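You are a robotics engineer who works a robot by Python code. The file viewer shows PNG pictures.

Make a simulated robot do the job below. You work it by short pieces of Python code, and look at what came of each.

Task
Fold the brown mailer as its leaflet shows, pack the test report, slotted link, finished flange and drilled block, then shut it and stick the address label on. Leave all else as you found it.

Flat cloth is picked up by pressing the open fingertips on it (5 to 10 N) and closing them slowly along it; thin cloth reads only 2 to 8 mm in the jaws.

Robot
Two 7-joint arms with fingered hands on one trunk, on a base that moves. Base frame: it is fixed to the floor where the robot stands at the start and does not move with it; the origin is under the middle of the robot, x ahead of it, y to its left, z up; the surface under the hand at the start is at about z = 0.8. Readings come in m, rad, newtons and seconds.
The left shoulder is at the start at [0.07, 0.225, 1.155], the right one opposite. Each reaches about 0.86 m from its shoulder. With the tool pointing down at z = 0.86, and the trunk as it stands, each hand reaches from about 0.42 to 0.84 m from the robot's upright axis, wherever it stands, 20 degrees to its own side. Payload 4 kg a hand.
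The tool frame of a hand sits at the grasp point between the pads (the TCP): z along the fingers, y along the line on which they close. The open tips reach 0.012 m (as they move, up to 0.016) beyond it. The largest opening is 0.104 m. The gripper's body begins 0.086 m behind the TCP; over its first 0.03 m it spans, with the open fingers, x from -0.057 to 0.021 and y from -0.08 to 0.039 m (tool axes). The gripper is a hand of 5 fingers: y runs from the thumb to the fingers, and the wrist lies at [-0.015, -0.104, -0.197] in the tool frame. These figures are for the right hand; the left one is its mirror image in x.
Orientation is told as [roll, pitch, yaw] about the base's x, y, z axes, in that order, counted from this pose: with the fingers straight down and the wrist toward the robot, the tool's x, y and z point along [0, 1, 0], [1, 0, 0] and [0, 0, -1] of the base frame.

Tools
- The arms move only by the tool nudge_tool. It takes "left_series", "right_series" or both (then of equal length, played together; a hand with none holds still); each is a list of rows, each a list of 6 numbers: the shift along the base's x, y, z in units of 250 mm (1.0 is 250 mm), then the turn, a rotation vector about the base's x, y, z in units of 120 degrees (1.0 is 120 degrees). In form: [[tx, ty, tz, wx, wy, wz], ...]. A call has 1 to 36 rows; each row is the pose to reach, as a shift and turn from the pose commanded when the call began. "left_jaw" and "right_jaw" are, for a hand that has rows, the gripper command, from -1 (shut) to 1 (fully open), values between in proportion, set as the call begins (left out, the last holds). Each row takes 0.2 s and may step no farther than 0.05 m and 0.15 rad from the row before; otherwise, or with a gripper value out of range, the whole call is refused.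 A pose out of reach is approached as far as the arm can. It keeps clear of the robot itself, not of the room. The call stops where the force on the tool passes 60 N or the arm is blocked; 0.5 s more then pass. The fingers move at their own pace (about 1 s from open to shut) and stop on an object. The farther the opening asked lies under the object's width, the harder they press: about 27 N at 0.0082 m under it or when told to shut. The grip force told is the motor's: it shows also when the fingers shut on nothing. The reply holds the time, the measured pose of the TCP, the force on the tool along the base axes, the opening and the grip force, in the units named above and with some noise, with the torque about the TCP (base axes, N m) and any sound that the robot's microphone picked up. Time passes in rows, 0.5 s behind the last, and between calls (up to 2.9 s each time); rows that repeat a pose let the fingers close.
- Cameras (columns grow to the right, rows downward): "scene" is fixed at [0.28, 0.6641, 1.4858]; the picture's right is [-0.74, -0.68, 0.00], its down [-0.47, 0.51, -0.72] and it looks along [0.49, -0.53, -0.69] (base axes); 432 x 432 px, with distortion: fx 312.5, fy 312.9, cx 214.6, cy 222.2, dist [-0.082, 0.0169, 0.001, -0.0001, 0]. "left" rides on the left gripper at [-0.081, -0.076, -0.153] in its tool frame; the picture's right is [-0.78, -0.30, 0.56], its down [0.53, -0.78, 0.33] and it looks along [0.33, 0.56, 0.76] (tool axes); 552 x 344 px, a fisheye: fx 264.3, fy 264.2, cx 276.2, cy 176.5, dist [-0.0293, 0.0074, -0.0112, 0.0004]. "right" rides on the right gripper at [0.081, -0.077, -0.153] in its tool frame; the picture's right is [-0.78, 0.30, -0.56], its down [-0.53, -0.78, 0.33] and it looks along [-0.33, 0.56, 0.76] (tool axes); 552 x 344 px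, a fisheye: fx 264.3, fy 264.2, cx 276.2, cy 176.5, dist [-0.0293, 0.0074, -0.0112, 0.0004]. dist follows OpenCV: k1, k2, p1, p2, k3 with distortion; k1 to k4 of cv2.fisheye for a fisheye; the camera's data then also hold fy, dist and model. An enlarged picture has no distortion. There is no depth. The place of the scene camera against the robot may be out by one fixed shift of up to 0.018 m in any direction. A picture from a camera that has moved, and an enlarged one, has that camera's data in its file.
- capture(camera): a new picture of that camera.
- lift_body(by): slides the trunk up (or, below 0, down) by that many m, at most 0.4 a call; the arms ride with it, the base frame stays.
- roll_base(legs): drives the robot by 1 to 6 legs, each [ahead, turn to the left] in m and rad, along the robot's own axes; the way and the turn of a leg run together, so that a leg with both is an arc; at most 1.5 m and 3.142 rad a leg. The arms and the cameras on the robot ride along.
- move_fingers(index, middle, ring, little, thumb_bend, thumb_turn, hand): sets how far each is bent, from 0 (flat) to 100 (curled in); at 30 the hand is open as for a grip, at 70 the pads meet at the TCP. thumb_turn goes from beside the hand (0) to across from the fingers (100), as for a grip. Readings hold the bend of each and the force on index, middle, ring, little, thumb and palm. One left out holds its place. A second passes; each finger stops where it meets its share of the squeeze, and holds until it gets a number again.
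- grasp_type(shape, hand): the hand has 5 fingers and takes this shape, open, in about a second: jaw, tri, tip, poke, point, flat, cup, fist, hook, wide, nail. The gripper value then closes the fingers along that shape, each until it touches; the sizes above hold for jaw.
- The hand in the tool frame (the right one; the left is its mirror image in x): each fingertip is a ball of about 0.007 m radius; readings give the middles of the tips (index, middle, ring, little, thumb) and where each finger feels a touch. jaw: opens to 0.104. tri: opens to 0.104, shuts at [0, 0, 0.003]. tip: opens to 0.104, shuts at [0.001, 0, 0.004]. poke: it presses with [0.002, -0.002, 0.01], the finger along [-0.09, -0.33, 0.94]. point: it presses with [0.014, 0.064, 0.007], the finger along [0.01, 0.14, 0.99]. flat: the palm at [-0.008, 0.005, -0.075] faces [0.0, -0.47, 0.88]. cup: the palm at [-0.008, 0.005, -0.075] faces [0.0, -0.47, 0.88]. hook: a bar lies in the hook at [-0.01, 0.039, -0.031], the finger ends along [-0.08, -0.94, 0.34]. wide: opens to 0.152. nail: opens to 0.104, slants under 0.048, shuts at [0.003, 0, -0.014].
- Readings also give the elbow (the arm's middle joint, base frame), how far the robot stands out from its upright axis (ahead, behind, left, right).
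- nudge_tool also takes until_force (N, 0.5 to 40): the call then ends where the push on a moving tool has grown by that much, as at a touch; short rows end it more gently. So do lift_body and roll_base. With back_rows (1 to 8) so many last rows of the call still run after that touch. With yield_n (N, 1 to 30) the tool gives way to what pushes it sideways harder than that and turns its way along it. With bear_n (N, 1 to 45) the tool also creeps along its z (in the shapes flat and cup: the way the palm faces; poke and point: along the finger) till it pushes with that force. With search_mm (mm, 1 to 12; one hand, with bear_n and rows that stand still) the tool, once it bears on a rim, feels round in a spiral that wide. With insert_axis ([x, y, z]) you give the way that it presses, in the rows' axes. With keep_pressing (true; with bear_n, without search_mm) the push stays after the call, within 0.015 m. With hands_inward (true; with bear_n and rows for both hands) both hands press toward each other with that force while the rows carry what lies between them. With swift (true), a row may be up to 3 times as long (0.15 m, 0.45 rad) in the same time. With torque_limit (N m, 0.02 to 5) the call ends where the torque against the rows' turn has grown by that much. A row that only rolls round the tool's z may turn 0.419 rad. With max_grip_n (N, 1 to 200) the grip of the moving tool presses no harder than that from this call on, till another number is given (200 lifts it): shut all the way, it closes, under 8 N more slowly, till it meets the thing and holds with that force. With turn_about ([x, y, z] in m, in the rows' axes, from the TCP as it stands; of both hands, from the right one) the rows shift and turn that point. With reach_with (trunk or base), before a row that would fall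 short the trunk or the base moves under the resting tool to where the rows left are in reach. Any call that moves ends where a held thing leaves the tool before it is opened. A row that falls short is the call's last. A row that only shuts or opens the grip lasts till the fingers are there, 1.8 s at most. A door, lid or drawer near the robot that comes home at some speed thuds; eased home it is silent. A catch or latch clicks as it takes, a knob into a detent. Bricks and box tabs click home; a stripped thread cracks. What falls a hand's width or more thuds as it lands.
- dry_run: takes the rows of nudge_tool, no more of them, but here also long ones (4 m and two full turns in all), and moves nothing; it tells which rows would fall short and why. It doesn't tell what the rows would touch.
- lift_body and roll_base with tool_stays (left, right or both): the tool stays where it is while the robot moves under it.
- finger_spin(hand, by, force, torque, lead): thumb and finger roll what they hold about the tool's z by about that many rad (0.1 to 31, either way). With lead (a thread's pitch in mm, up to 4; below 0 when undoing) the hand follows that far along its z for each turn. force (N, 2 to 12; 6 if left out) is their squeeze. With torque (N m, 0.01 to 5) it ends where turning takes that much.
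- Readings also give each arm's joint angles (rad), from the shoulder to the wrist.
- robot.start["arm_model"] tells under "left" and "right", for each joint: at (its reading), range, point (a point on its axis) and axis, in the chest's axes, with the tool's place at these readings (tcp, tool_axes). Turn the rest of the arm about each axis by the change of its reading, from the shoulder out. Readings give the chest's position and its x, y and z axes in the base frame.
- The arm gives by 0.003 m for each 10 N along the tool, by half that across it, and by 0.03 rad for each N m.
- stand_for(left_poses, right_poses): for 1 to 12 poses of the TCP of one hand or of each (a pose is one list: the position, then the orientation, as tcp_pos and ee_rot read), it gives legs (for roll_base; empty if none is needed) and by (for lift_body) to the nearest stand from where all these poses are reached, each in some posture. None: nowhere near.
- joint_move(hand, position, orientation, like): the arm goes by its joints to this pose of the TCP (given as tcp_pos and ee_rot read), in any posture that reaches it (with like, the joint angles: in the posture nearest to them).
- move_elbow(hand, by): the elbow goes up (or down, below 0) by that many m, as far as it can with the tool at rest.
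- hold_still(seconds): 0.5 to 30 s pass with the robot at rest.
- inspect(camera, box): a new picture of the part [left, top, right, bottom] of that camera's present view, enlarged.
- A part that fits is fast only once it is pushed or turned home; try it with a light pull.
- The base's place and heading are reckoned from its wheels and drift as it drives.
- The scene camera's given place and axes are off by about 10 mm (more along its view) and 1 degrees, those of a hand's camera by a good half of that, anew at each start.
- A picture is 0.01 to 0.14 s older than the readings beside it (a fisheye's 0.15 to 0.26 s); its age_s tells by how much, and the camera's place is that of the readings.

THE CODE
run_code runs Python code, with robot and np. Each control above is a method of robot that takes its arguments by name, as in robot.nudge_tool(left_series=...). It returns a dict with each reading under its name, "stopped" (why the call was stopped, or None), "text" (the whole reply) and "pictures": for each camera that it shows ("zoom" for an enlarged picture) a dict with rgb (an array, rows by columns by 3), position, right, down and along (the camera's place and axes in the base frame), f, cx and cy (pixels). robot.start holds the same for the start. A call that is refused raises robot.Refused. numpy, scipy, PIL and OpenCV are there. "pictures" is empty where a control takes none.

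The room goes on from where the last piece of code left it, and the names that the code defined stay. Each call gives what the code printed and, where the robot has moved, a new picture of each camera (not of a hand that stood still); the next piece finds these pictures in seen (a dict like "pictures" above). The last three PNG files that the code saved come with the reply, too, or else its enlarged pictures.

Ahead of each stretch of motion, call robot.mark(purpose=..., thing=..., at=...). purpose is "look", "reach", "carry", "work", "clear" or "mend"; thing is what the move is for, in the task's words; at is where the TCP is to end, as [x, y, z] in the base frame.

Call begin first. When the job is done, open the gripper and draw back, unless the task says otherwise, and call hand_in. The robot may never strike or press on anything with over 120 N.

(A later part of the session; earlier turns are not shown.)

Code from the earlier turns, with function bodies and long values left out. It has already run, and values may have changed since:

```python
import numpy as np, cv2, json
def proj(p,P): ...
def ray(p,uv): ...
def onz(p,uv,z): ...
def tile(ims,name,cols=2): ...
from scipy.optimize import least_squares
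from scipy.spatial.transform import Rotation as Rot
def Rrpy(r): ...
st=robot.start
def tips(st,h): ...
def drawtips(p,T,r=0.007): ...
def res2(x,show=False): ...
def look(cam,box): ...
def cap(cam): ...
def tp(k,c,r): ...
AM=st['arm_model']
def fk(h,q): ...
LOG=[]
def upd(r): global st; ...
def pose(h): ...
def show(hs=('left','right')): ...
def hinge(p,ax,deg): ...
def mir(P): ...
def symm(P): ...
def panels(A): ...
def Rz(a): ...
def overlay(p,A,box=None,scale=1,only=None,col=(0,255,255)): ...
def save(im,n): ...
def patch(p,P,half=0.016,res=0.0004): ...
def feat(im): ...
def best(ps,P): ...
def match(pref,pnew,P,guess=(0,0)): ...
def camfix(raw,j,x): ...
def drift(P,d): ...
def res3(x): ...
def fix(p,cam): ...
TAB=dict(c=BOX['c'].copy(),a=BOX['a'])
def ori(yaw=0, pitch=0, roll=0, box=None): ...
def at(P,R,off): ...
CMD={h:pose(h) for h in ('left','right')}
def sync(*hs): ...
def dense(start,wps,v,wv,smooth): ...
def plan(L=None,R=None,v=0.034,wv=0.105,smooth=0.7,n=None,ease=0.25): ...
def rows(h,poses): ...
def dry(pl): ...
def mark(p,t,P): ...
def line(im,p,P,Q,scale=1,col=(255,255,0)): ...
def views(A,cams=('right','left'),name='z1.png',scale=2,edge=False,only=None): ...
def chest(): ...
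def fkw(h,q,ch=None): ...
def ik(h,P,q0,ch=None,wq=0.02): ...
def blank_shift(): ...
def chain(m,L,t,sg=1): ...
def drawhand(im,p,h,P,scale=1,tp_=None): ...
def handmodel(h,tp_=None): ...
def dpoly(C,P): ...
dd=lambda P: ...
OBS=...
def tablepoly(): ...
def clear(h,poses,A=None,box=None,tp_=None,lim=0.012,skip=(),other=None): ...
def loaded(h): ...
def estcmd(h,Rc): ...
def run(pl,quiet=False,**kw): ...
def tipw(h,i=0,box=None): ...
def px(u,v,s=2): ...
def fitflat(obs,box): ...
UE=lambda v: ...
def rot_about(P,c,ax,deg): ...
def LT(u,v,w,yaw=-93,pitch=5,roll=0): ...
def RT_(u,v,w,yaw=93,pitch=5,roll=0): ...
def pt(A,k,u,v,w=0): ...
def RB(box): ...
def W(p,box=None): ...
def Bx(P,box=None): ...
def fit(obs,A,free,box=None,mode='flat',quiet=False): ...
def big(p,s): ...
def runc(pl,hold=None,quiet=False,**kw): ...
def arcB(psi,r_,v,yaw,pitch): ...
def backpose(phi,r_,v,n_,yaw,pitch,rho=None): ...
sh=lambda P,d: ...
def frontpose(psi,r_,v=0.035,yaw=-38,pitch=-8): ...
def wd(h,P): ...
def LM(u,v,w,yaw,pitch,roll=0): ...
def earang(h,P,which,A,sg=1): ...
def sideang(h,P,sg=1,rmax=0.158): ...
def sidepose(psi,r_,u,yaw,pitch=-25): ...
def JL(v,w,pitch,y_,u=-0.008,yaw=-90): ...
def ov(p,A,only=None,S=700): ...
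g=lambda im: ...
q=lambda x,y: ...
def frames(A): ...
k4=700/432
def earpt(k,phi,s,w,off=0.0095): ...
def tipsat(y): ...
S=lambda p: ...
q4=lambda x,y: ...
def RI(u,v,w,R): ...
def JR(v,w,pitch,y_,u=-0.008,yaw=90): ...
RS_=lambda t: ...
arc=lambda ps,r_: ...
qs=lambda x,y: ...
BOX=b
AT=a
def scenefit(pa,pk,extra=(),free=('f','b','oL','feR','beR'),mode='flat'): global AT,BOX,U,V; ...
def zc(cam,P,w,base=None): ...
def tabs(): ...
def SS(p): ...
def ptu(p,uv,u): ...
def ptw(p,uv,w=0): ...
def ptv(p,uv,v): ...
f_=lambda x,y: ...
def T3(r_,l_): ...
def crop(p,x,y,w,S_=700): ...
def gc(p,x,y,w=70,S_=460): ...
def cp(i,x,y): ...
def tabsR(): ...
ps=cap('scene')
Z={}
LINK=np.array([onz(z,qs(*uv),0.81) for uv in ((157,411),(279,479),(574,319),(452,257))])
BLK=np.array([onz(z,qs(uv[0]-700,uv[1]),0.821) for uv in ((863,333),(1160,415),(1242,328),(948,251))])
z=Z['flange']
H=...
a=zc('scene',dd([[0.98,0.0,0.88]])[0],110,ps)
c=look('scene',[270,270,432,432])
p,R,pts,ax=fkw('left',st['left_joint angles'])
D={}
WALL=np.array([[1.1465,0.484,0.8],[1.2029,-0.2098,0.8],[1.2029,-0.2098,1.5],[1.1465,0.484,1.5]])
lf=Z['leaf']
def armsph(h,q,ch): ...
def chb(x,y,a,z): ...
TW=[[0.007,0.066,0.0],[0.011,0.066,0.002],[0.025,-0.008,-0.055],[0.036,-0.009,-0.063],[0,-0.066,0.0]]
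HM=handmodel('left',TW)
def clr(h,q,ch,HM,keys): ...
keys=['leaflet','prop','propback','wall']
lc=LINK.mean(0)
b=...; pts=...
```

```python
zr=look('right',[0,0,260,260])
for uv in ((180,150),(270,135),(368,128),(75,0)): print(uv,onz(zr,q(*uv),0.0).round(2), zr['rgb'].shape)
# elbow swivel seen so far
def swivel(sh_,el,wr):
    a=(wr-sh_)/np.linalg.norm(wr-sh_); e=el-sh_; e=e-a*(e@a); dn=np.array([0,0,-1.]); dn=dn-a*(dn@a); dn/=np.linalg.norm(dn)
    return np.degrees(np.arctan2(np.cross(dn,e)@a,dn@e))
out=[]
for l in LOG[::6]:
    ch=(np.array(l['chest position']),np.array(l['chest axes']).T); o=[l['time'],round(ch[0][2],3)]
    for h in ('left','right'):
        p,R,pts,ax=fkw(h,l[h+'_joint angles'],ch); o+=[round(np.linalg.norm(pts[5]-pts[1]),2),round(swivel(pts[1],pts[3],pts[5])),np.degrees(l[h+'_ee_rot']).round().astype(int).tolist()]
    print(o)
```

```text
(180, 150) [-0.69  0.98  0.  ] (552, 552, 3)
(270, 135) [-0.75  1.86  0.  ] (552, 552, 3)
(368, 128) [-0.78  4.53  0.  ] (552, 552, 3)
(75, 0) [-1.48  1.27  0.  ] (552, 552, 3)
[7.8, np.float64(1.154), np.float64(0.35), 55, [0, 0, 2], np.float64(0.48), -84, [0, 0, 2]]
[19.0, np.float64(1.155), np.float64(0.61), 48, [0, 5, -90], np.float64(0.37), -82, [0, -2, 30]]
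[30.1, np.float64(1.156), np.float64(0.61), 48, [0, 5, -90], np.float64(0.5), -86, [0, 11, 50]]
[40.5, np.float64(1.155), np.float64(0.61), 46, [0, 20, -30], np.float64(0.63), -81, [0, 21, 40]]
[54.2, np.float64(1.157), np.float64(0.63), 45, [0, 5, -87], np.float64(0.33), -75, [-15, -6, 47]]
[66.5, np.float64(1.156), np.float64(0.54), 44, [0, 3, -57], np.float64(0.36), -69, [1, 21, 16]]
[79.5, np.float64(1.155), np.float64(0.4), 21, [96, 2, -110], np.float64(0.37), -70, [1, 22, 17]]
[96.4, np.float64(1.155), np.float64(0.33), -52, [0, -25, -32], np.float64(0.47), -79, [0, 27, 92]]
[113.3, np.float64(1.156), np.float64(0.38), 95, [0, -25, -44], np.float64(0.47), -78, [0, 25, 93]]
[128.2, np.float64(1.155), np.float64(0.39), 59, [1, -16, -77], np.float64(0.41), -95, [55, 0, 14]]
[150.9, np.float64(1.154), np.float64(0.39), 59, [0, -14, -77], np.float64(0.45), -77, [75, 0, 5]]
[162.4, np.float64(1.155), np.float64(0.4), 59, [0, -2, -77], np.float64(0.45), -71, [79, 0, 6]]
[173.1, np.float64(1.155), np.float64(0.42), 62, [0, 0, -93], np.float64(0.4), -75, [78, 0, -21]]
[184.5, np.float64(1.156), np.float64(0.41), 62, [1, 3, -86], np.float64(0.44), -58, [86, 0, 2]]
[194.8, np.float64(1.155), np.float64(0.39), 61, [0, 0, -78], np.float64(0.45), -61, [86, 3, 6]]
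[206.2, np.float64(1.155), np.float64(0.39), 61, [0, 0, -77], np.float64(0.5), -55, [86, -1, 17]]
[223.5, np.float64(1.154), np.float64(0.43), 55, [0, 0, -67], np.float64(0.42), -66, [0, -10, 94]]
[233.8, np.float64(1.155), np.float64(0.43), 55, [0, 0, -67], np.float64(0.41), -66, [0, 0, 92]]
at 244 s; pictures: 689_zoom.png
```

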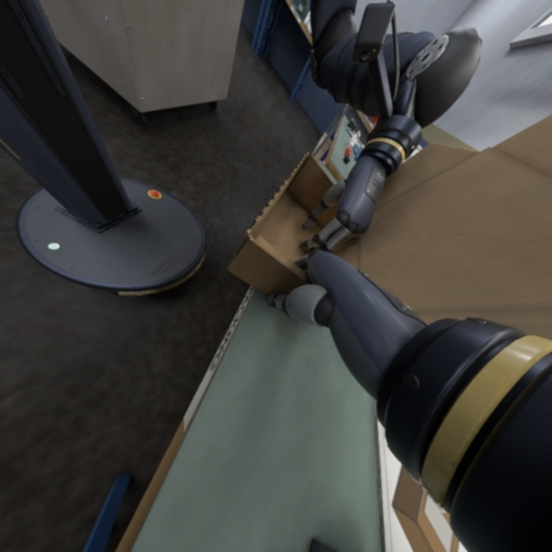

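```python
def ik2(h,P,q0,ch=None,sw=50,ws=0.002):
    rg=np.array(AM[h]['range']); q0=np.clip(np.array(q0,float),rg[:,0]+0.031,rg[:,1]-0.031); sw=sw if h=='left' else -sw
    def f(q):
        p,R,pts,_=fkw(h,q,ch); return np.r_[(p-P[0])*10,Rot.from_matrix(R@P[1].T).as_rotvec()*2,0.002*(q-q0),ws*(swivel(pts[1],pts[3],pts[5])-sw)]
    s=least_squares(f,q0,bounds=(rg[:,0]+0.03,rg[:,1]-0.03)); return s.x,np.linalg.norm(s.fun[:3])/10,np.linalg.norm(s.fun[3:6])/2
def wori(yaw,pit=0,rol=0): return Rz(np.radians(yaw))@Rot.from_rotvec([np.radians(rol),0,0]).as_matrix()@Rrpy([0,np.radians(pit),0])
def chk(h,P,ch,q0,box=None,A=None,tp_=None,sw=50,lim=45,skip=(),name=''):
    qq,e,ea=ik2(h,P,q0,ch,sw); HM=handmodel(h,tp_)
    C,r,n,p,R,pts=armsph(h,qq,ch); C=np.r_[C,p+HM[0]@R.T]; r=np.r_[r,HM[1]]; n=n+HM[2]
    polys=dict(OBS,table=tablepoly())
    if A is not None: polys.update({k:W(Q,box) for k,Q in panels(A).items() if not k.startswith(('slot','fe','be'))})
    o={}
    for k,Q in polys.items():
        if k in skip: continue
        d=dpoly(C,Q)-r; j=d.argmin()
        if d[j]*1000<lim: o[k]=(round(d[j]*1000),n[j])
    print(name,'err',round(e,3),round(ea,2),'d',np.linalg.norm(pts[5]-pts[1]).round(3),'sw',round(swivel(pts[1],pts[3],pts[5])),'el',pts[3].round(2),qq.round(2),o)
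    return qq
qL=st['left_joint angles']; qR=st['right_joint angles']
for bb,PB in (((0.295,0.22,-48,1.155),dict(c=np.array([0.655,0.03,0.8016]),a=np.radians(-48))),((0.29,0.24,-53,1.155),dict(c=np.array([0.66,0.04,0.8016]),a=np.radians(-45)))):
    print(bb); ch=chb(bb[0],bb[1],np.radians(bb[2]),bb[3])
    sk=('table',)
    chk('left',(np.r_[OBS['report'].mean(0)[:2],0.818],wori(-87)),ch,qL,PB,AT,TW,name='report',skip=sk+('report',))
    chk('left',(W([0,0,0.013],PB),ori(0,0,0,PB)),ch,qL,PB,AT,TW,name='place',skip=sk+('base',))
    chk('left',(W([0,0,0.11],PB),ori(0,0,0,PB)),ch,qL,PB,AT,TW,name='above',skip=sk+('base',))
    chk('left',(W([0,0.04,0.013],PB),ori(0,0,0,PB)),ch,qL,PB,AT,TW,name='placeL',skip=sk+('base',))
    for o_ in ((-90,-5,25),(-90,-5,33),(-97,-5,33)):
        chk('left',(lc,wori(*o_)),ch,[1.2,0.6,-0.9,0.5,1.3,-0.8,-1.2],PB,AT,TW,name='link'+str(o_),skip=sk,lim=60)
    chk('left',(np.array([1.037,0.466,0.811]),wori(-10)),ch,qL,PB,AT,None,name='flange',skip=sk)
    chk('left',(np.array([1.092,0.127,0.813]),wori(-70)),ch,qL,PB,AT,None,name='block',skip=sk)
    chk('right',(W(Bx(st['right_tcp_pos']),PB),ori(90,3,0,PB)),ch,qR,None,None,None,name='Rhold',skip=sk,sw=65)
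    chk('right',(W(Bx(st['right_tcp_pos']),PB),ori(90,3,0,PB)),None,qR,None,None,None,name='Rhold0',skip=sk,sw=65)
    print('corners',W([[-.082,-.127,0],[.082,-.127,0],[.082,.127,0],[-.082,.127,0]],PB).round(3),'edge u',Bx(W([[-.082,-.127,0]],PB),TAB)[0,0]+0.175)
```

```text
(0.295, 0.22, -48, 1.155)
report err 0.001 0.0 d 0.456 sw -130 el [0.82 0.4  1.22] [-1.12  2.13 -1.24  1.68  1.3   1.49 -0.08] {}
place err 0.0 0.0 d 0.262 sw 50 el [0.72 0.38 0.91] [ 0.33  0.71 -0.89  2.43  0.15 -1.67  1.08] {'f': (7, 'thumb2'), 'b': (3, 'middle2'), 'lid': (15, 'middle1')}
above err 0.012 0.05 d 0.246 sw 55 el [0.78 0.31 0.96] [ 0.72  0.66 -0.88  2.48  0.54 -1.98  1.18] {'f': (39, 'thumb3'), 'b': (19, 'middle3'), 'lid': (-8, 'middle2')}
placeL err 0.0 0.0 d 0.254 sw 50 el [0.71 0.43 0.91] [ 0.14  0.76 -0.65  2.45  0.19 -1.58  0.95] {'f': (7, 'thumb3'), 'b': (3, 'middle2'), 'lid': (15, 'middle1'), 'oL': (30, 'little1'), 'sL': (23, 'little1'), 'iL': (23, 'little1')}
link(-90, -5, 25) err 0.003 0.01 d 0.641 sw 50 el [0.8  0.18 1.07] [ 1.23  0.4  -0.5   0.13  1.31 -0.75 -1.62] {'leaflet': (14, 'fore'), 'wall': (34, 'little1'), 'prop': (42, 'cam'), 'propback': (43, 'cam'), 'dL': (23, 'fore')}
link(-90, -5, 33) err 0.0 0.0 d 0.628 sw 50 el [0.8  0.23 1.02] [ 1.04  0.52 -0.67  0.53  1.29 -0.64 -1.36] {'leaflet': (25, 'fore'), 'wall': (41, 'little1'), 'prop': (43, 'cam'), 'propback': (45, 'cam'), 'dL': (36, 'fore')}
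link(-97, -5, 33) err 0.0 0.0 d 0.637 sw 50 el [0.8  0.21 1.04] [ 1.12  0.49 -0.69  0.36  1.53 -0.71 -1.7 ] {'leaflet': (32, 'fore'), 'wall': (34, 'thumb3'), 'prop': (57, 'palm'), 'propback': (56, 'palm'), 'dL': (33, 'fore')}
flange err 0.0 0.0 d 0.487 sw 50 el [0.64 0.55 0.95] [-0.44  0.79  0.92  1.54  0.83 -1.16  0.03] {}
block err 0.0 0.0 d 0.587 sw 50 el [0.8  0.37 1.  ] [ 0.68  0.87 -0.27  0.96  1.27 -1.16 -0.77] {'wall': (22, 'palm')}
Rhold err 0.0 0.0 d 0.371 sw -65 el [ 0.21 -0.26  0.98] [ 0.89  0.57 -1.26  2.03 -1.97  1.16  2.88] {}
Rhold0 err 0.0 0.0 d 0.393 sw -63 el [ 0.22 -0.28  0.97] [ 0.28  0.97 -0.38  1.95 -2.03  1.16  2.97] {}
corners [[ 0.506  0.006  0.802]
 [ 0.615 -0.116  0.802]
 [ 0.804  0.054  0.802]
 [ 0.695  0.176  0.802]] edge u 0.0006447088632253739
(0.29, 0.24, -53, 1.155)
report err 0.001 0.0 d 0.454 sw -127 el [0.83 0.4  1.21] [-1.12  2.07 -1.29  1.69  1.33  1.52 -0.1 ] {}
place err 0.0 0.0 d 0.257 sw 50 el [0.73 0.39 0.91] [ 0.24  0.74 -0.77  2.45  0.13 -1.7   1.13] {'f': (7, 'thumb2'), 'b': (3, 'middle2'), 'lid': (15, 'middle1')}
above err 0.015 0.07 d 0.246 sw 59 el [0.79 0.31 0.98] [ 0.74  0.77 -0.87  2.48  0.6  -1.98  1.29] {'f': (41, 'thumb3'), 'b': (17, 'middle3'), 'lid': (-9, 'middle2'), 'tuck': (43, 'palm')}
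placeL err 0.0 0.0 d 0.247 sw 50 el [0.71 0.44 0.91] [ 0.02  0.78 -0.51  2.48  0.17 -1.61  0.99] {'f': (7, 'thumb3'), 'b': (3, 'middle2'), 'lid': (15, 'middle1'), 'oL': (30, 'little1'), 'sL': (23, 'little1'), 'iL': (23, 'little1')}
link(-90, -5, 25) err 0.001 0.01 d 0.641 sw 50 el [0.8  0.18 1.07] [ 1.22  0.48 -0.56  0.13  1.4  -0.75 -1.61] {'leaflet': (14, 'fore'), 'wall': (33, 'little1'), 'prop': (42, 'cam'), 'propback': (42, 'cam'), 'lid': (60, 'fore'), 'dL': (15, 'fore')}
link(-90, -5, 33) err 0.0 0.0 d 0.626 sw 50 el [0.8  0.23 1.02] [ 1.    0.6  -0.61  0.56  1.26 -0.65 -1.34] {'leaflet': (26, 'fore'), 'wall': (41, 'little1'), 'prop': (43, 'cam'), 'propback': (45, 'cam'), 'dL': (23, 'fore')}
link(-97, -5, 33) err 0.0 0.0 d 0.635 sw 50 el [0.8  0.22 1.03] [ 1.07  0.58 -0.64  0.41  1.5  -0.71 -1.66] {'leaflet': (34, 'fore'), 'wall': (34, 'thumb3'), 'prop': (57, 'palm'), 'propback': (56, 'palm'), 'dL': (22, 'fore')}
flange err 0.0 0.0 d 0.484 sw 50 el [0.64 0.55 0.95] [-0.52  0.74  1.03  1.56  0.83 -1.16  0.03] {}
block err 0.0 0.0 d 0.584 sw 50 el [0.8  0.38 1.  ] [ 0.58  0.93 -0.15  0.98  1.27 -1.16 -0.76] {'wall': (22, 'palm')}
Rhold err 0.0 0.0 d 0.413 sw -65 el [ 0.21 -0.23  0.98] [ 0.96  0.44 -1.29  1.87 -1.86  1.17  2.71] {}
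Rhold0 err 0.0 0.0 d 0.405 sw -65 el [ 0.23 -0.28  0.98] [ 0.37  0.98 -0.47  1.9  -1.98  1.14  2.92] {}
corners [[ 0.512  0.008  0.802]
 [ 0.628 -0.108  0.802]
 [ 0.808  0.072  0.802]
 [ 0.692  0.188  0.802]] edge u 0.007270458291418841
at 244 s; pictures: none, as the robot has not moved
```

```python
PB=dict(c=np.array([0.66,0.04,0.8016]),a=np.radians(-45))
pR,RR=pose('right'); gb=Bx(pR)+[0,0,0.002]; Rb=RB(BOX).T@RR
def boxat(t):
    return dict(c=BOX['c']+(PB['c']-BOX['c'])*np.array([1-(1-t)**1.6,t,0]),a=BOX['a']+(PB['a']-BOX['a'])*t)
SL=[(W(gb,boxat(t)),RB(boxat(t))@Rb) for t in np.linspace(0,1,9)]
plr=plan(R=SL,v=0.02,wv=0.08); print(len(plr['right']))
dry(plr)
for t in (0.25,0.5,0.75,1):
    b=boxat(t); print(t,b['c'].round(3),(Bx(W([[-.082,-.127,0],[-.082,.127,0],[0,0,0]],b),TAB)[:,0]+0.175).round(3))
    chk('right',(W(gb,b),RB(b)@Rb),None,qR,None,None,None,name='R',skip=('table',),sw=65,lim=80)
chA=chb(0.206,0.21,0.047,1.155)
chk('left',(np.r_[OBS['report'].mean(0)[:2],0.818],wori(-87)),chA,qL,PB,AT,TW,name='report',skip=sk+('report',))
chk('left',(W([0,0,0.013],PB),ori(0,0,0,PB)),chA,qL,PB,AT,TW,name='place',skip=sk+('base',))
chB=chb(0.298,0.207,np.radians(-53),1.14)
for yw in (-60,-90):
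  for w in (0.015,0.11):
    for rol in (0,20):
        chk('left',(W([0,0,w],PB),wori(-45+yw,0,rol)),chB,qL,PB,AT,TW,name=f'placeB {yw} {w} {rol}',skip=sk+('base',),lim=20)
for o_ in ((-90,-5,25),(-90,-5,33),(-97,-5,30)):
    chk('left',(lc,wori(*o_)),chB,[1.2,0.6,-0.9,0.5,1.3,-0.8,-1.2],PB,AT,TW,name='link'+str(o_),skip=sk,lim=60)
```

```text
12
DRY every row is in reach
right fingertips at the last pose, as now bent (base frame): [[0.569, -0.029, 0.814], [0.582, -0.04, 0.814], [0.594, -0.052, 0.817], [0.604, -0.062, 0.829], [0.56, -0.048, 0.816]]
0.25 [0.576 0.149 0.802] [-0.026  0.032  0.083]
R err 0.0 0.0 d 0.438 sw -65 el [ 0.29 -0.26  0.99] [ 0.66  0.88 -0.75  1.76 -1.68  1.27  2.34] {}
0.5 [0.616 0.113 0.802] [-0.009  0.1    0.12 ]
R err 0.0 0.0 d 0.435 sw -65 el [ 0.28 -0.27  0.99] [ 0.58  0.92 -0.66  1.78 -1.75  1.22  2.49] {}
0.75 [0.646 0.076 0.802] [0.003 0.158 0.146]
R err 0.0 0.0 d 0.425 sw -65 el [ 0.26 -0.28  0.99] [ 0.49  0.95 -0.57  1.82 -1.85  1.17  2.69] {}
1 [0.66  0.04  0.802] [0.007 0.201 0.157]
R err 0.0 0.0 d 0.404 sw -65 el [ 0.23 -0.28  0.98] [ 0.37  0.98 -0.47  1.91 -1.98  1.14  2.92] {}
report err 0.0 0.0 d 0.593 sw 50 el [0.5  0.62 1.01] [ 0.96  0.59 -0.64  0.91  1.49 -1.6  -1.49] {}
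place err 0.0 0.0 d 0.478 sw 50 el [0.52 0.42 0.95] [ 0.88 -0.03 -1.29  1.58  0.5  -1.28  0.6 ] {'f': (7, 'thumb2'), 'b': (3, 'middle2'), 'lid': (15, 'middle1')}
placeB -60 0.015 0 err 0.0 0.0 d 0.267 sw 50 el [0.7  0.43 0.9 ] [-0.1   0.77 -0.14  2.41  0.96 -1.35 -0.2 ] {}
placeB -60 0.015 20 err 0.018 0.06 d 0.246 sw 50 el [0.69 0.43 0.9 ] [-0.12  0.77 -0.29  2.48  0.57 -1.28 -0.23] {'b': (17, 'middle3')}
placeB -60 0.11 0 err 0.004 0.02 d 0.245 sw 50 el [0.76 0.38 0.93] [ 0.22  0.86 -0.11  2.48  1.23 -1.56  0.01] {}
placeB -60 0.11 20 err 0.033 0.17 d 0.245 sw 50 el [0.77 0.35 0.94] [ 0.37  0.83 -0.3   2.48  1.02 -1.63 -0.06] {'b': (18, 'middle3'), 'lid': (0, 'middle3'), 'tuck': (20, 'palm')}
placeB -90 0.015 0 err 0.0 0.0 d 0.316 sw 50 el [0.73 0.39 0.9 ] [ 0.08  0.78 -0.2   2.24  1.31 -1.49 -0.72] {'lid': (18, 'palm')}
placeB -90 0.015 20 err 0.0 0.0 d 0.259 sw 50 el [0.68 0.44 0.9 ] [-0.19  0.76 -0.08  2.44  1.03 -1.29 -0.88] {}
placeB -90 0.11 0 err 0.0 0.0 d 0.292 sw 50 el [0.77 0.36 0.94] [ 0.34  0.86 -0.18  2.32  1.53 -1.61 -0.49] {}
placeB -90 0.11 20 err 0.009 0.05 d 0.245 sw 50 el [0.75 0.4  0.93] [ 0.14  0.86 -0.05  2.48  1.33 -1.48 -0.66] {}
link(-90, -5, 25) err 0.0 0.0 d 0.619 sw 50 el [0.82 0.23 1.01] [ 0.98  0.69 -0.56  0.65  1.3  -0.82 -1.27] {'leaflet': (36, 'fore'), 'wall': (32, 'little1'), 'prop': (42, 'cam'), 'propback': (42, 'cam'), 'dL': (32, 'fore')}
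link(-90, -5, 33) err 0.0 0.0 d 0.601 sw 50 el [0.81 0.25 0.99] [ 0.86  0.71 -0.5   0.84  1.15 -0.73 -1.18] {'leaflet': (33, 'fore'), 'wall': (41, 'little1'), 'prop': (43, 'cam'), 'propback': (45, 'cam'), 'dL': (37, 'fore')}
link(-97, -5, 30) err 0.0 0.0 d 0.618 sw 50 el [0.82 0.23 1.  ] [ 0.95  0.7  -0.54  0.67  1.39 -0.82 -1.47] {'leaflet': (44, 'fore'), 'wall': (34, 'thumb3'), 'prop': (59, 'cam'), 'propback': (59, 'cam'), 'dL': (37, 'fore')}
at 244 s; pictures: scene
```

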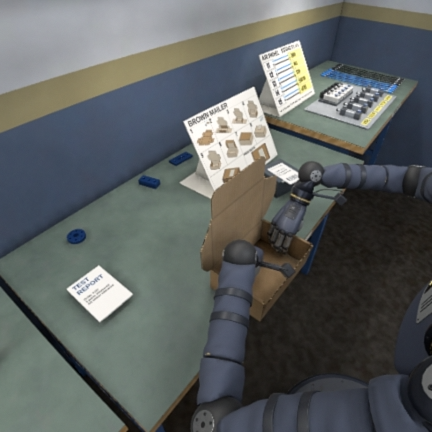

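```python
sync('left')
pL0=Bx(CMD['left'][0])
L1=(W([pL0[0]-0.012,pL0[1]-0.005,0.115]),ori(-72,0)); L2=(np.array([0.515,0.36,0.955]),wori(-78,-5)); L3=(np.array([0.57,0.47,0.955]),wori(-85,-5))
pa=plan(L=[L1,L2,L3],n=15,ease=0.15)['left']
n=15; ts=np.r_[0,0,0,0.5-0.5*np.cos(np.pi*np.arange(1,13)/12)]; ts=0.5*ts+0.5*np.r_[0,0,0,np.arange(1,13)/12]
pr=[(W(gb,boxat(t)),RB(boxat(t))@Rb) for t in ts]
pr[0]=((CMD['right'][0]+pr[0][0])/2,pr[0][1])
for i in range(n): print(i,clear('left',[pa[i]],AT,boxat(ts[i]),lim=0.03,skip=('table',),other=[pr[i]]))
pl={'left':pa,'right':pr}; dry(pl)
```

```text
0 {'base': (np.float64(23.5), 'index3', 0), 'b': (np.float64(16.5), 'little1', 0), 'lid': (np.float64(13.4), 'palm', 0)}
1 {'b': (np.float64(29.8), 'little1', 0), 'lid': (np.float64(17.2), 'palm', 0)}
2 {'lid': (np.float64(21.1), 'palm', 0)}
3 {}
4 {}
5 {}
6 {}
7 {}
8 {}
9 {}
10 {}
11 {}
12 {}
13 {}
14 {}
DRY every row is in reach
left fingertips at the last pose, as now bent (base frame): [[0.561, 0.443, 0.944], [0.579, 0.445, 0.945], [0.592, 0.485, 1.002], [0.603, 0.488, 1.008], [0.566, 0.497, 0.942]]
right fingertips at the last pose, as now bent (base frame): [[0.569, -0.029, 0.814], [0.582, -0.04, 0.814], [0.594, -0.052, 0.817], [0.604, -0.062, 0.829], [0.56, -0.048, 0.816]]
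at 244 s; pictures: scene
```

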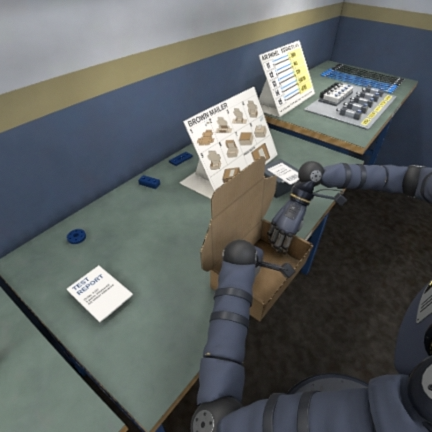

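```python
mark('carry','brown mailer',pr[-1][0])
r=runc(pl,left_jaw=1,max_grip_n=25)
BOX0=BOX; BOX=dict(PB); U=RB(BOX)[:,0]; V=RB(BOX)[:,1]
ps=cap('scene'); z1=zc('scene',W([0,0,0.1]),170,ps)
tile([overlay(z1,AT,scale=2),overlay(cap('right'),AT,scale=2)],'a.png',1)
print(st['right_bend'],Bx(tips(st,'right')).round(4))
```

```text
left off by [-0.0023  0.     -0.0091] 0.011
t 248.0 stopped None
left [0.5677, 0.47, 0.9459] [ -0.3  -4.6 -85.4] F [0.5, 0.6, 0.0] T [0.0, -0.02, 0.0] ff [0.1, 0.0, 0.1, 0.0, 0.0, 0.1] op 0.0974 q [0.922, 0.866, -0.648, 1.562, 1.773, -1.564, -0.991]
right [0.556, -0.0516, 0.8178] [-0.5  3.1 45.3] F [-0.5, 0.1, 0.7] T [0.01, -0.01, 0.02] ff [11.5, 4.3, 1.5, 0.2, 17.4, 0.0] op 0.0109 q [0.595, 1.136, -0.81, 1.92, -1.895, 0.955, 3.009]
[57.0, 57.0, 58.0, 60.0, 32.0, 100.0] [[-0.0137 -0.1153  0.0107]
 [ 0.0029 -0.1152  0.0116]
 [ 0.0193 -0.1142  0.0154]
 [ 0.0334 -0.1152  0.0267]
 [-0.0085 -0.1331  0.0141]]
at 249 s; pictures: scene, right, left, a.png
```

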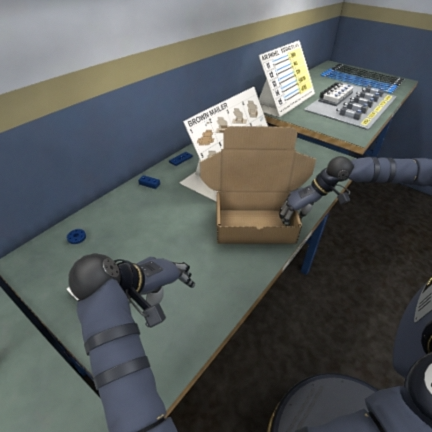

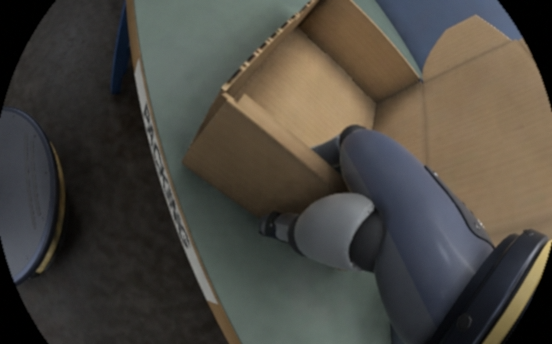

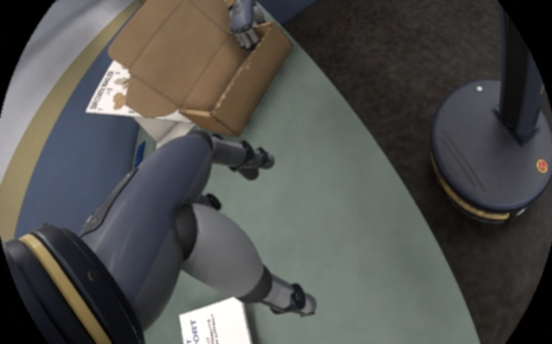

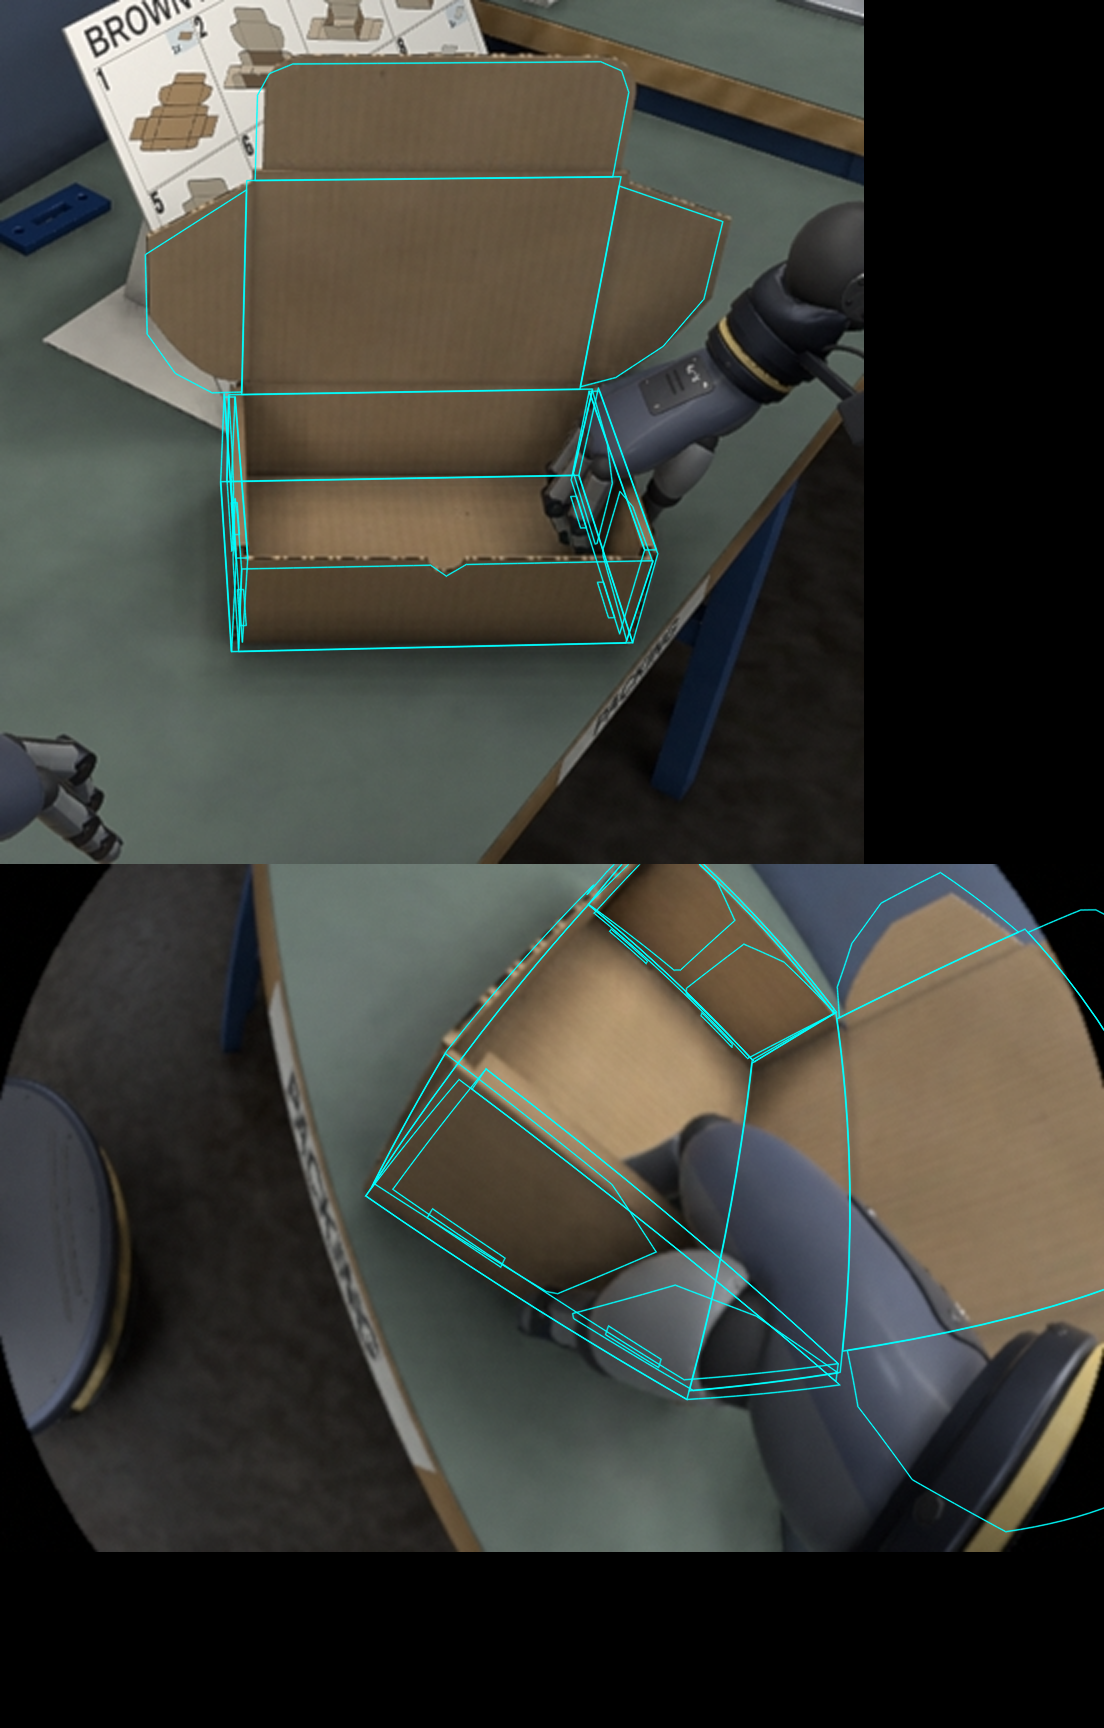

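```python
pb=Bx(CMD['right'][0]); print(pb)
R1=(W([pb[0]-0.002,-0.127,0.022]),ori(91,1)); R2=(W([pb[0]-0.012,-0.128,0.105]),ori(95,0)); R3=(np.array([0.42,-0.13,0.965]),wori(50,0)); R4=(np.array([0.276,-0.207,0.97]),wori(40,-5))
prr=plan(R=[R1,R1,R2,R3,R4],v=0.036)['right']
prr=[((CMD['right'][0]+R1[0])/2,CMD['right'][1]),R1]+plan(R=[R1,R2,R3,R4],v=0.036)['right'][1:]
REP=OBS['report'].mean(0); ra=np.degrees(np.arctan2(*(OBS['report'][0]-OBS['report'][1]+OBS['report'][3]-OBS['report'][2])[[1,0]])); print(REP,ra)
dvec=0.15*np.array([np.cos(0.047),np.sin(0.047),0])
Lp=(np.r_[REP[:2],0.885]-dvec,wori(ra-90,0))
pll=plan(L=[Lp],n=len(prr))['left']
TO=[[0.006,0.035,0.004],[-0.011,0.035,0.004],[-0.028,0.035,0],[-0.043,0.035,-0.014],[0,-0.033,0.003]]
print(len(prr),clear('right',prr[2:],AT,tp_=TO,lim=0.02,skip=('table','base')))
pl={'left':pll,'right':prr}; dry(pl)
```

```text
[-0.00951413 -0.1380777   0.0156    ]
[0.79625437 0.53216445 0.8195    ] 3.290111939198899
14 {'iR': (np.float64(15.2), 'index3', 1), 'feR': (np.float64(19.2), 'index3', 1), 'sR': (np.float64(15.2), 'index3', 1)}
DRY every row is in reach
left fingertips at the last pose, as now bent (base frame): [[0.641, 0.468, 0.882], [0.659, 0.468, 0.881], [0.671, 0.535, 0.941], [0.682, 0.538, 0.947], [0.643, 0.586, 0.884]]
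right fingertips at the last pose, as now bent (base frame): [[0.291, -0.187, 0.969], [0.303, -0.201, 0.97], [0.312, -0.212, 0.974], [0.32, -0.225, 0.985], [0.28, -0.204, 0.969]]
at 251 s; pictures: scene
```

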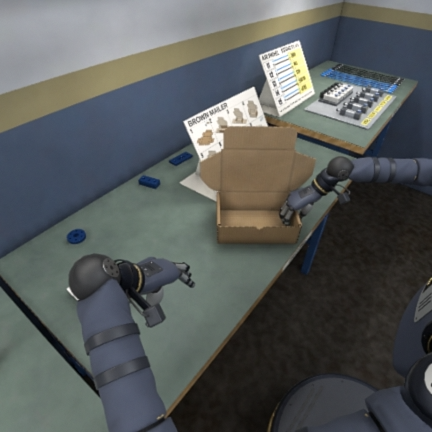

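```python
prr=[CMD['right']]+prr; pll=plan(L=[Lp],n=len(prr))['left']
mark('clear','brown mailer',prr[-1][0])
r=runc({'left':pll,'right':prr},right_jaw=0.1)
mark('reach','test report',np.r_[REP[:2],0.885])
r=upd(robot.roll_base(legs=[[0.15,0]])); sync(); show(); print(st['robot x, y, heading'],[l for l in r['text'].split('\n') if 'heard' in l or 'bump' in l])
r=upd(robot.grasp_type(shape='wide',hand='left')); print(st['left_fingertips'],st['left_opening'],st['left_bend'])
pL=cap('left'); ps=cap('scene')
im=cv2.resize(pL['rgb'],None,fx=2,fy=2,interpolation=cv2.INTER_CUBIC)
for i in range(4): line(im,pL,OBS['report'][i],OBS['report'][(i+1)%4],2)
tile([im,overlay(zc('scene',W([0,0,0.1]),170,ps),AT,scale=2)],'a.png',1)
```

```text
t 255.3 stopped None
left [0.6477, 0.527, 0.8868] [ -0.2  -0.2 -86.3] F [0.7, 0.1, 0.4] T [0.04, 0.05, 0.0] ff [0.0, 0.1, 0.0, 0.0, 0.0, 0.0] op 0.0974 q [1.077, 0.695, -0.773, 1.023, 1.648, -1.618, -1.349]
right [0.2768, -0.2063, 0.9706] [ 0.1 -5.  40.2] F [0.1, -1.0, -0.4] T [-0.02, 0.01, 0.01] ff [0.0, 0.0, 0.0, 0.1, 0.0, 0.0] op 0.0585 q [1.129, 2.552, -1.478, 2.354, -0.658, 0.834, 1.859]
t 257.4 stopped None
left [0.7913, 0.5329, 0.885] [  0.1   0.2 -86.5] F [0.5, 0.6, -0.6] T [-0.02, 0.0, 0.02] ff [0.0, 0.0, 0.0, 0.0, 0.0, 0.2] op 0.0974 q [1.075, 0.696, -0.773, 1.028, 1.644, -1.618, -1.353]
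right [0.4215, -0.2002, 0.9714] [ 0.1 -4.9 40.2] F [-0.3, -0.3, -0.1] T [0.03, 0.02, -0.01] ff [0.0, 0.0, 0.1, 0.0, 0.0, 0.1] op 0.0585 q [1.126, 2.55, -1.477, 2.356, -0.66, 0.833, 1.862]
[0.202, 0.2121, 0.046] []
[[-0.0061, 0.0821, -0.0135], [0.0106, 0.0812, -0.0118], [0.0282, 0.0749, -0.0119], [0.0468, 0.0703, -0.0292], [-0.0001, -0.083, -0.0147]] 0.1512 [14.0, 17.0, 19.0, 12.0, 0.0, 100.0]
at 259 s; pictures: scene, right, left, a.png
```

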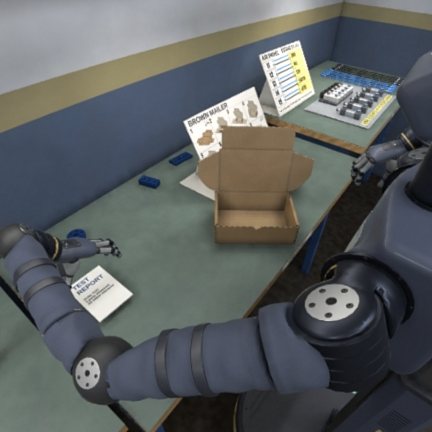

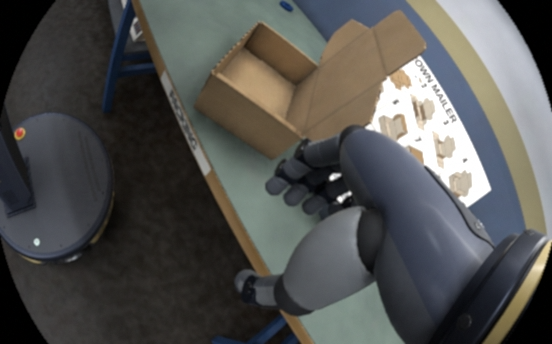

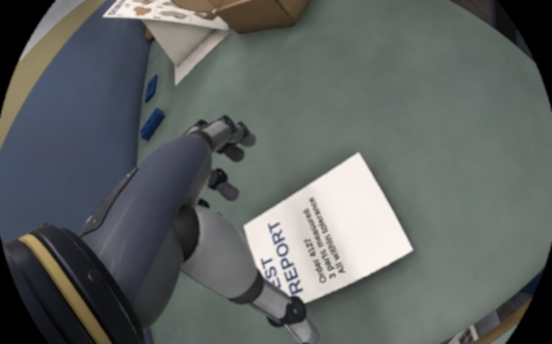

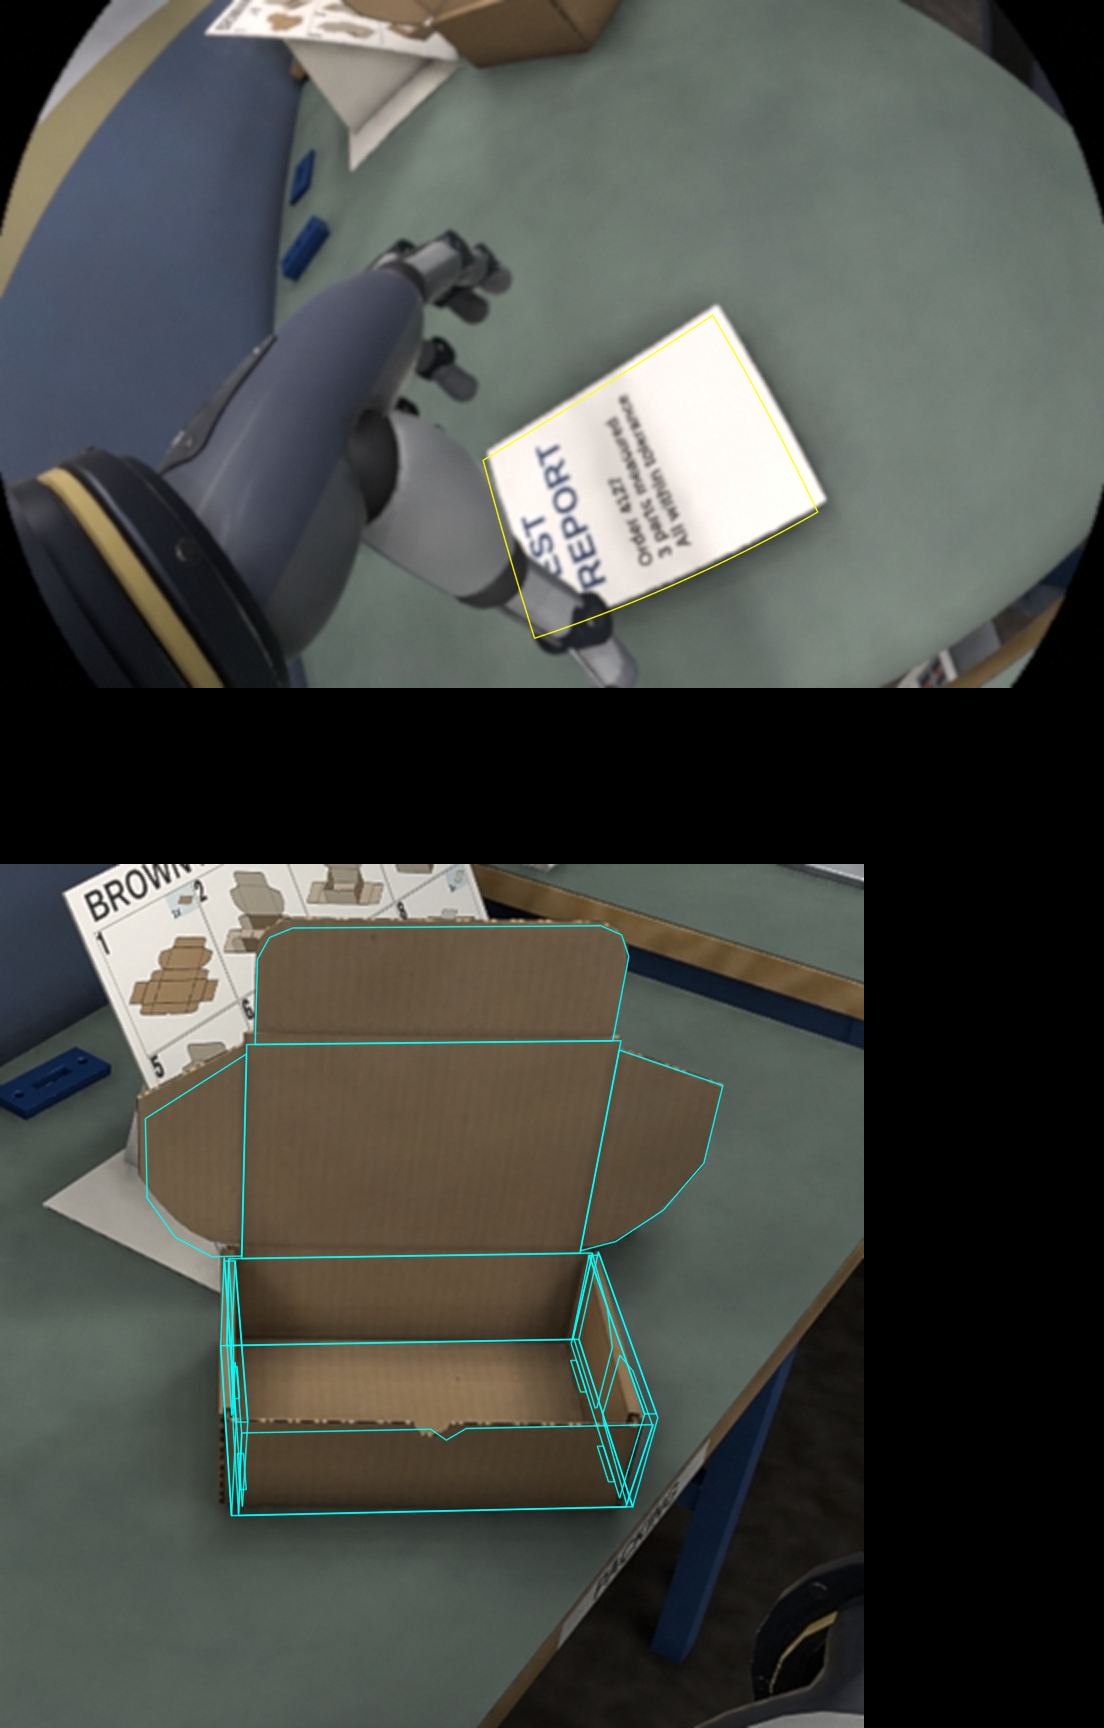

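```python
print(st['right_elbow'],st['left_elbow'])
Z['r1']=zc('left',OBS['report'][1],92,pL); Z['r2']=zc('left',OBS['report'][2],92,pL); Z['r0']=zc('left',OBS['report'][0],92,pL); Z['lk']=zc('left',[1.1,0.04,0.81],92,pL)
tile([SS(Z[k]) for k in ('r1','r2','r0','lk')],'a.png',2)
Z['bs']=zc('scene',W([0,0,0.09]),130,ps); pR=cap('right'); Z['br']=zc('right',W([0,-0.05,0.06]),170,pR)
tile([SS(Z['bs']),SS(Z['br'])],'b.png',2)
```

```text
[0.0574, -0.2229, 1.2721] [0.4953, 0.6499, 1.0433]
at 259 s; pictures: a.png, b.png
```

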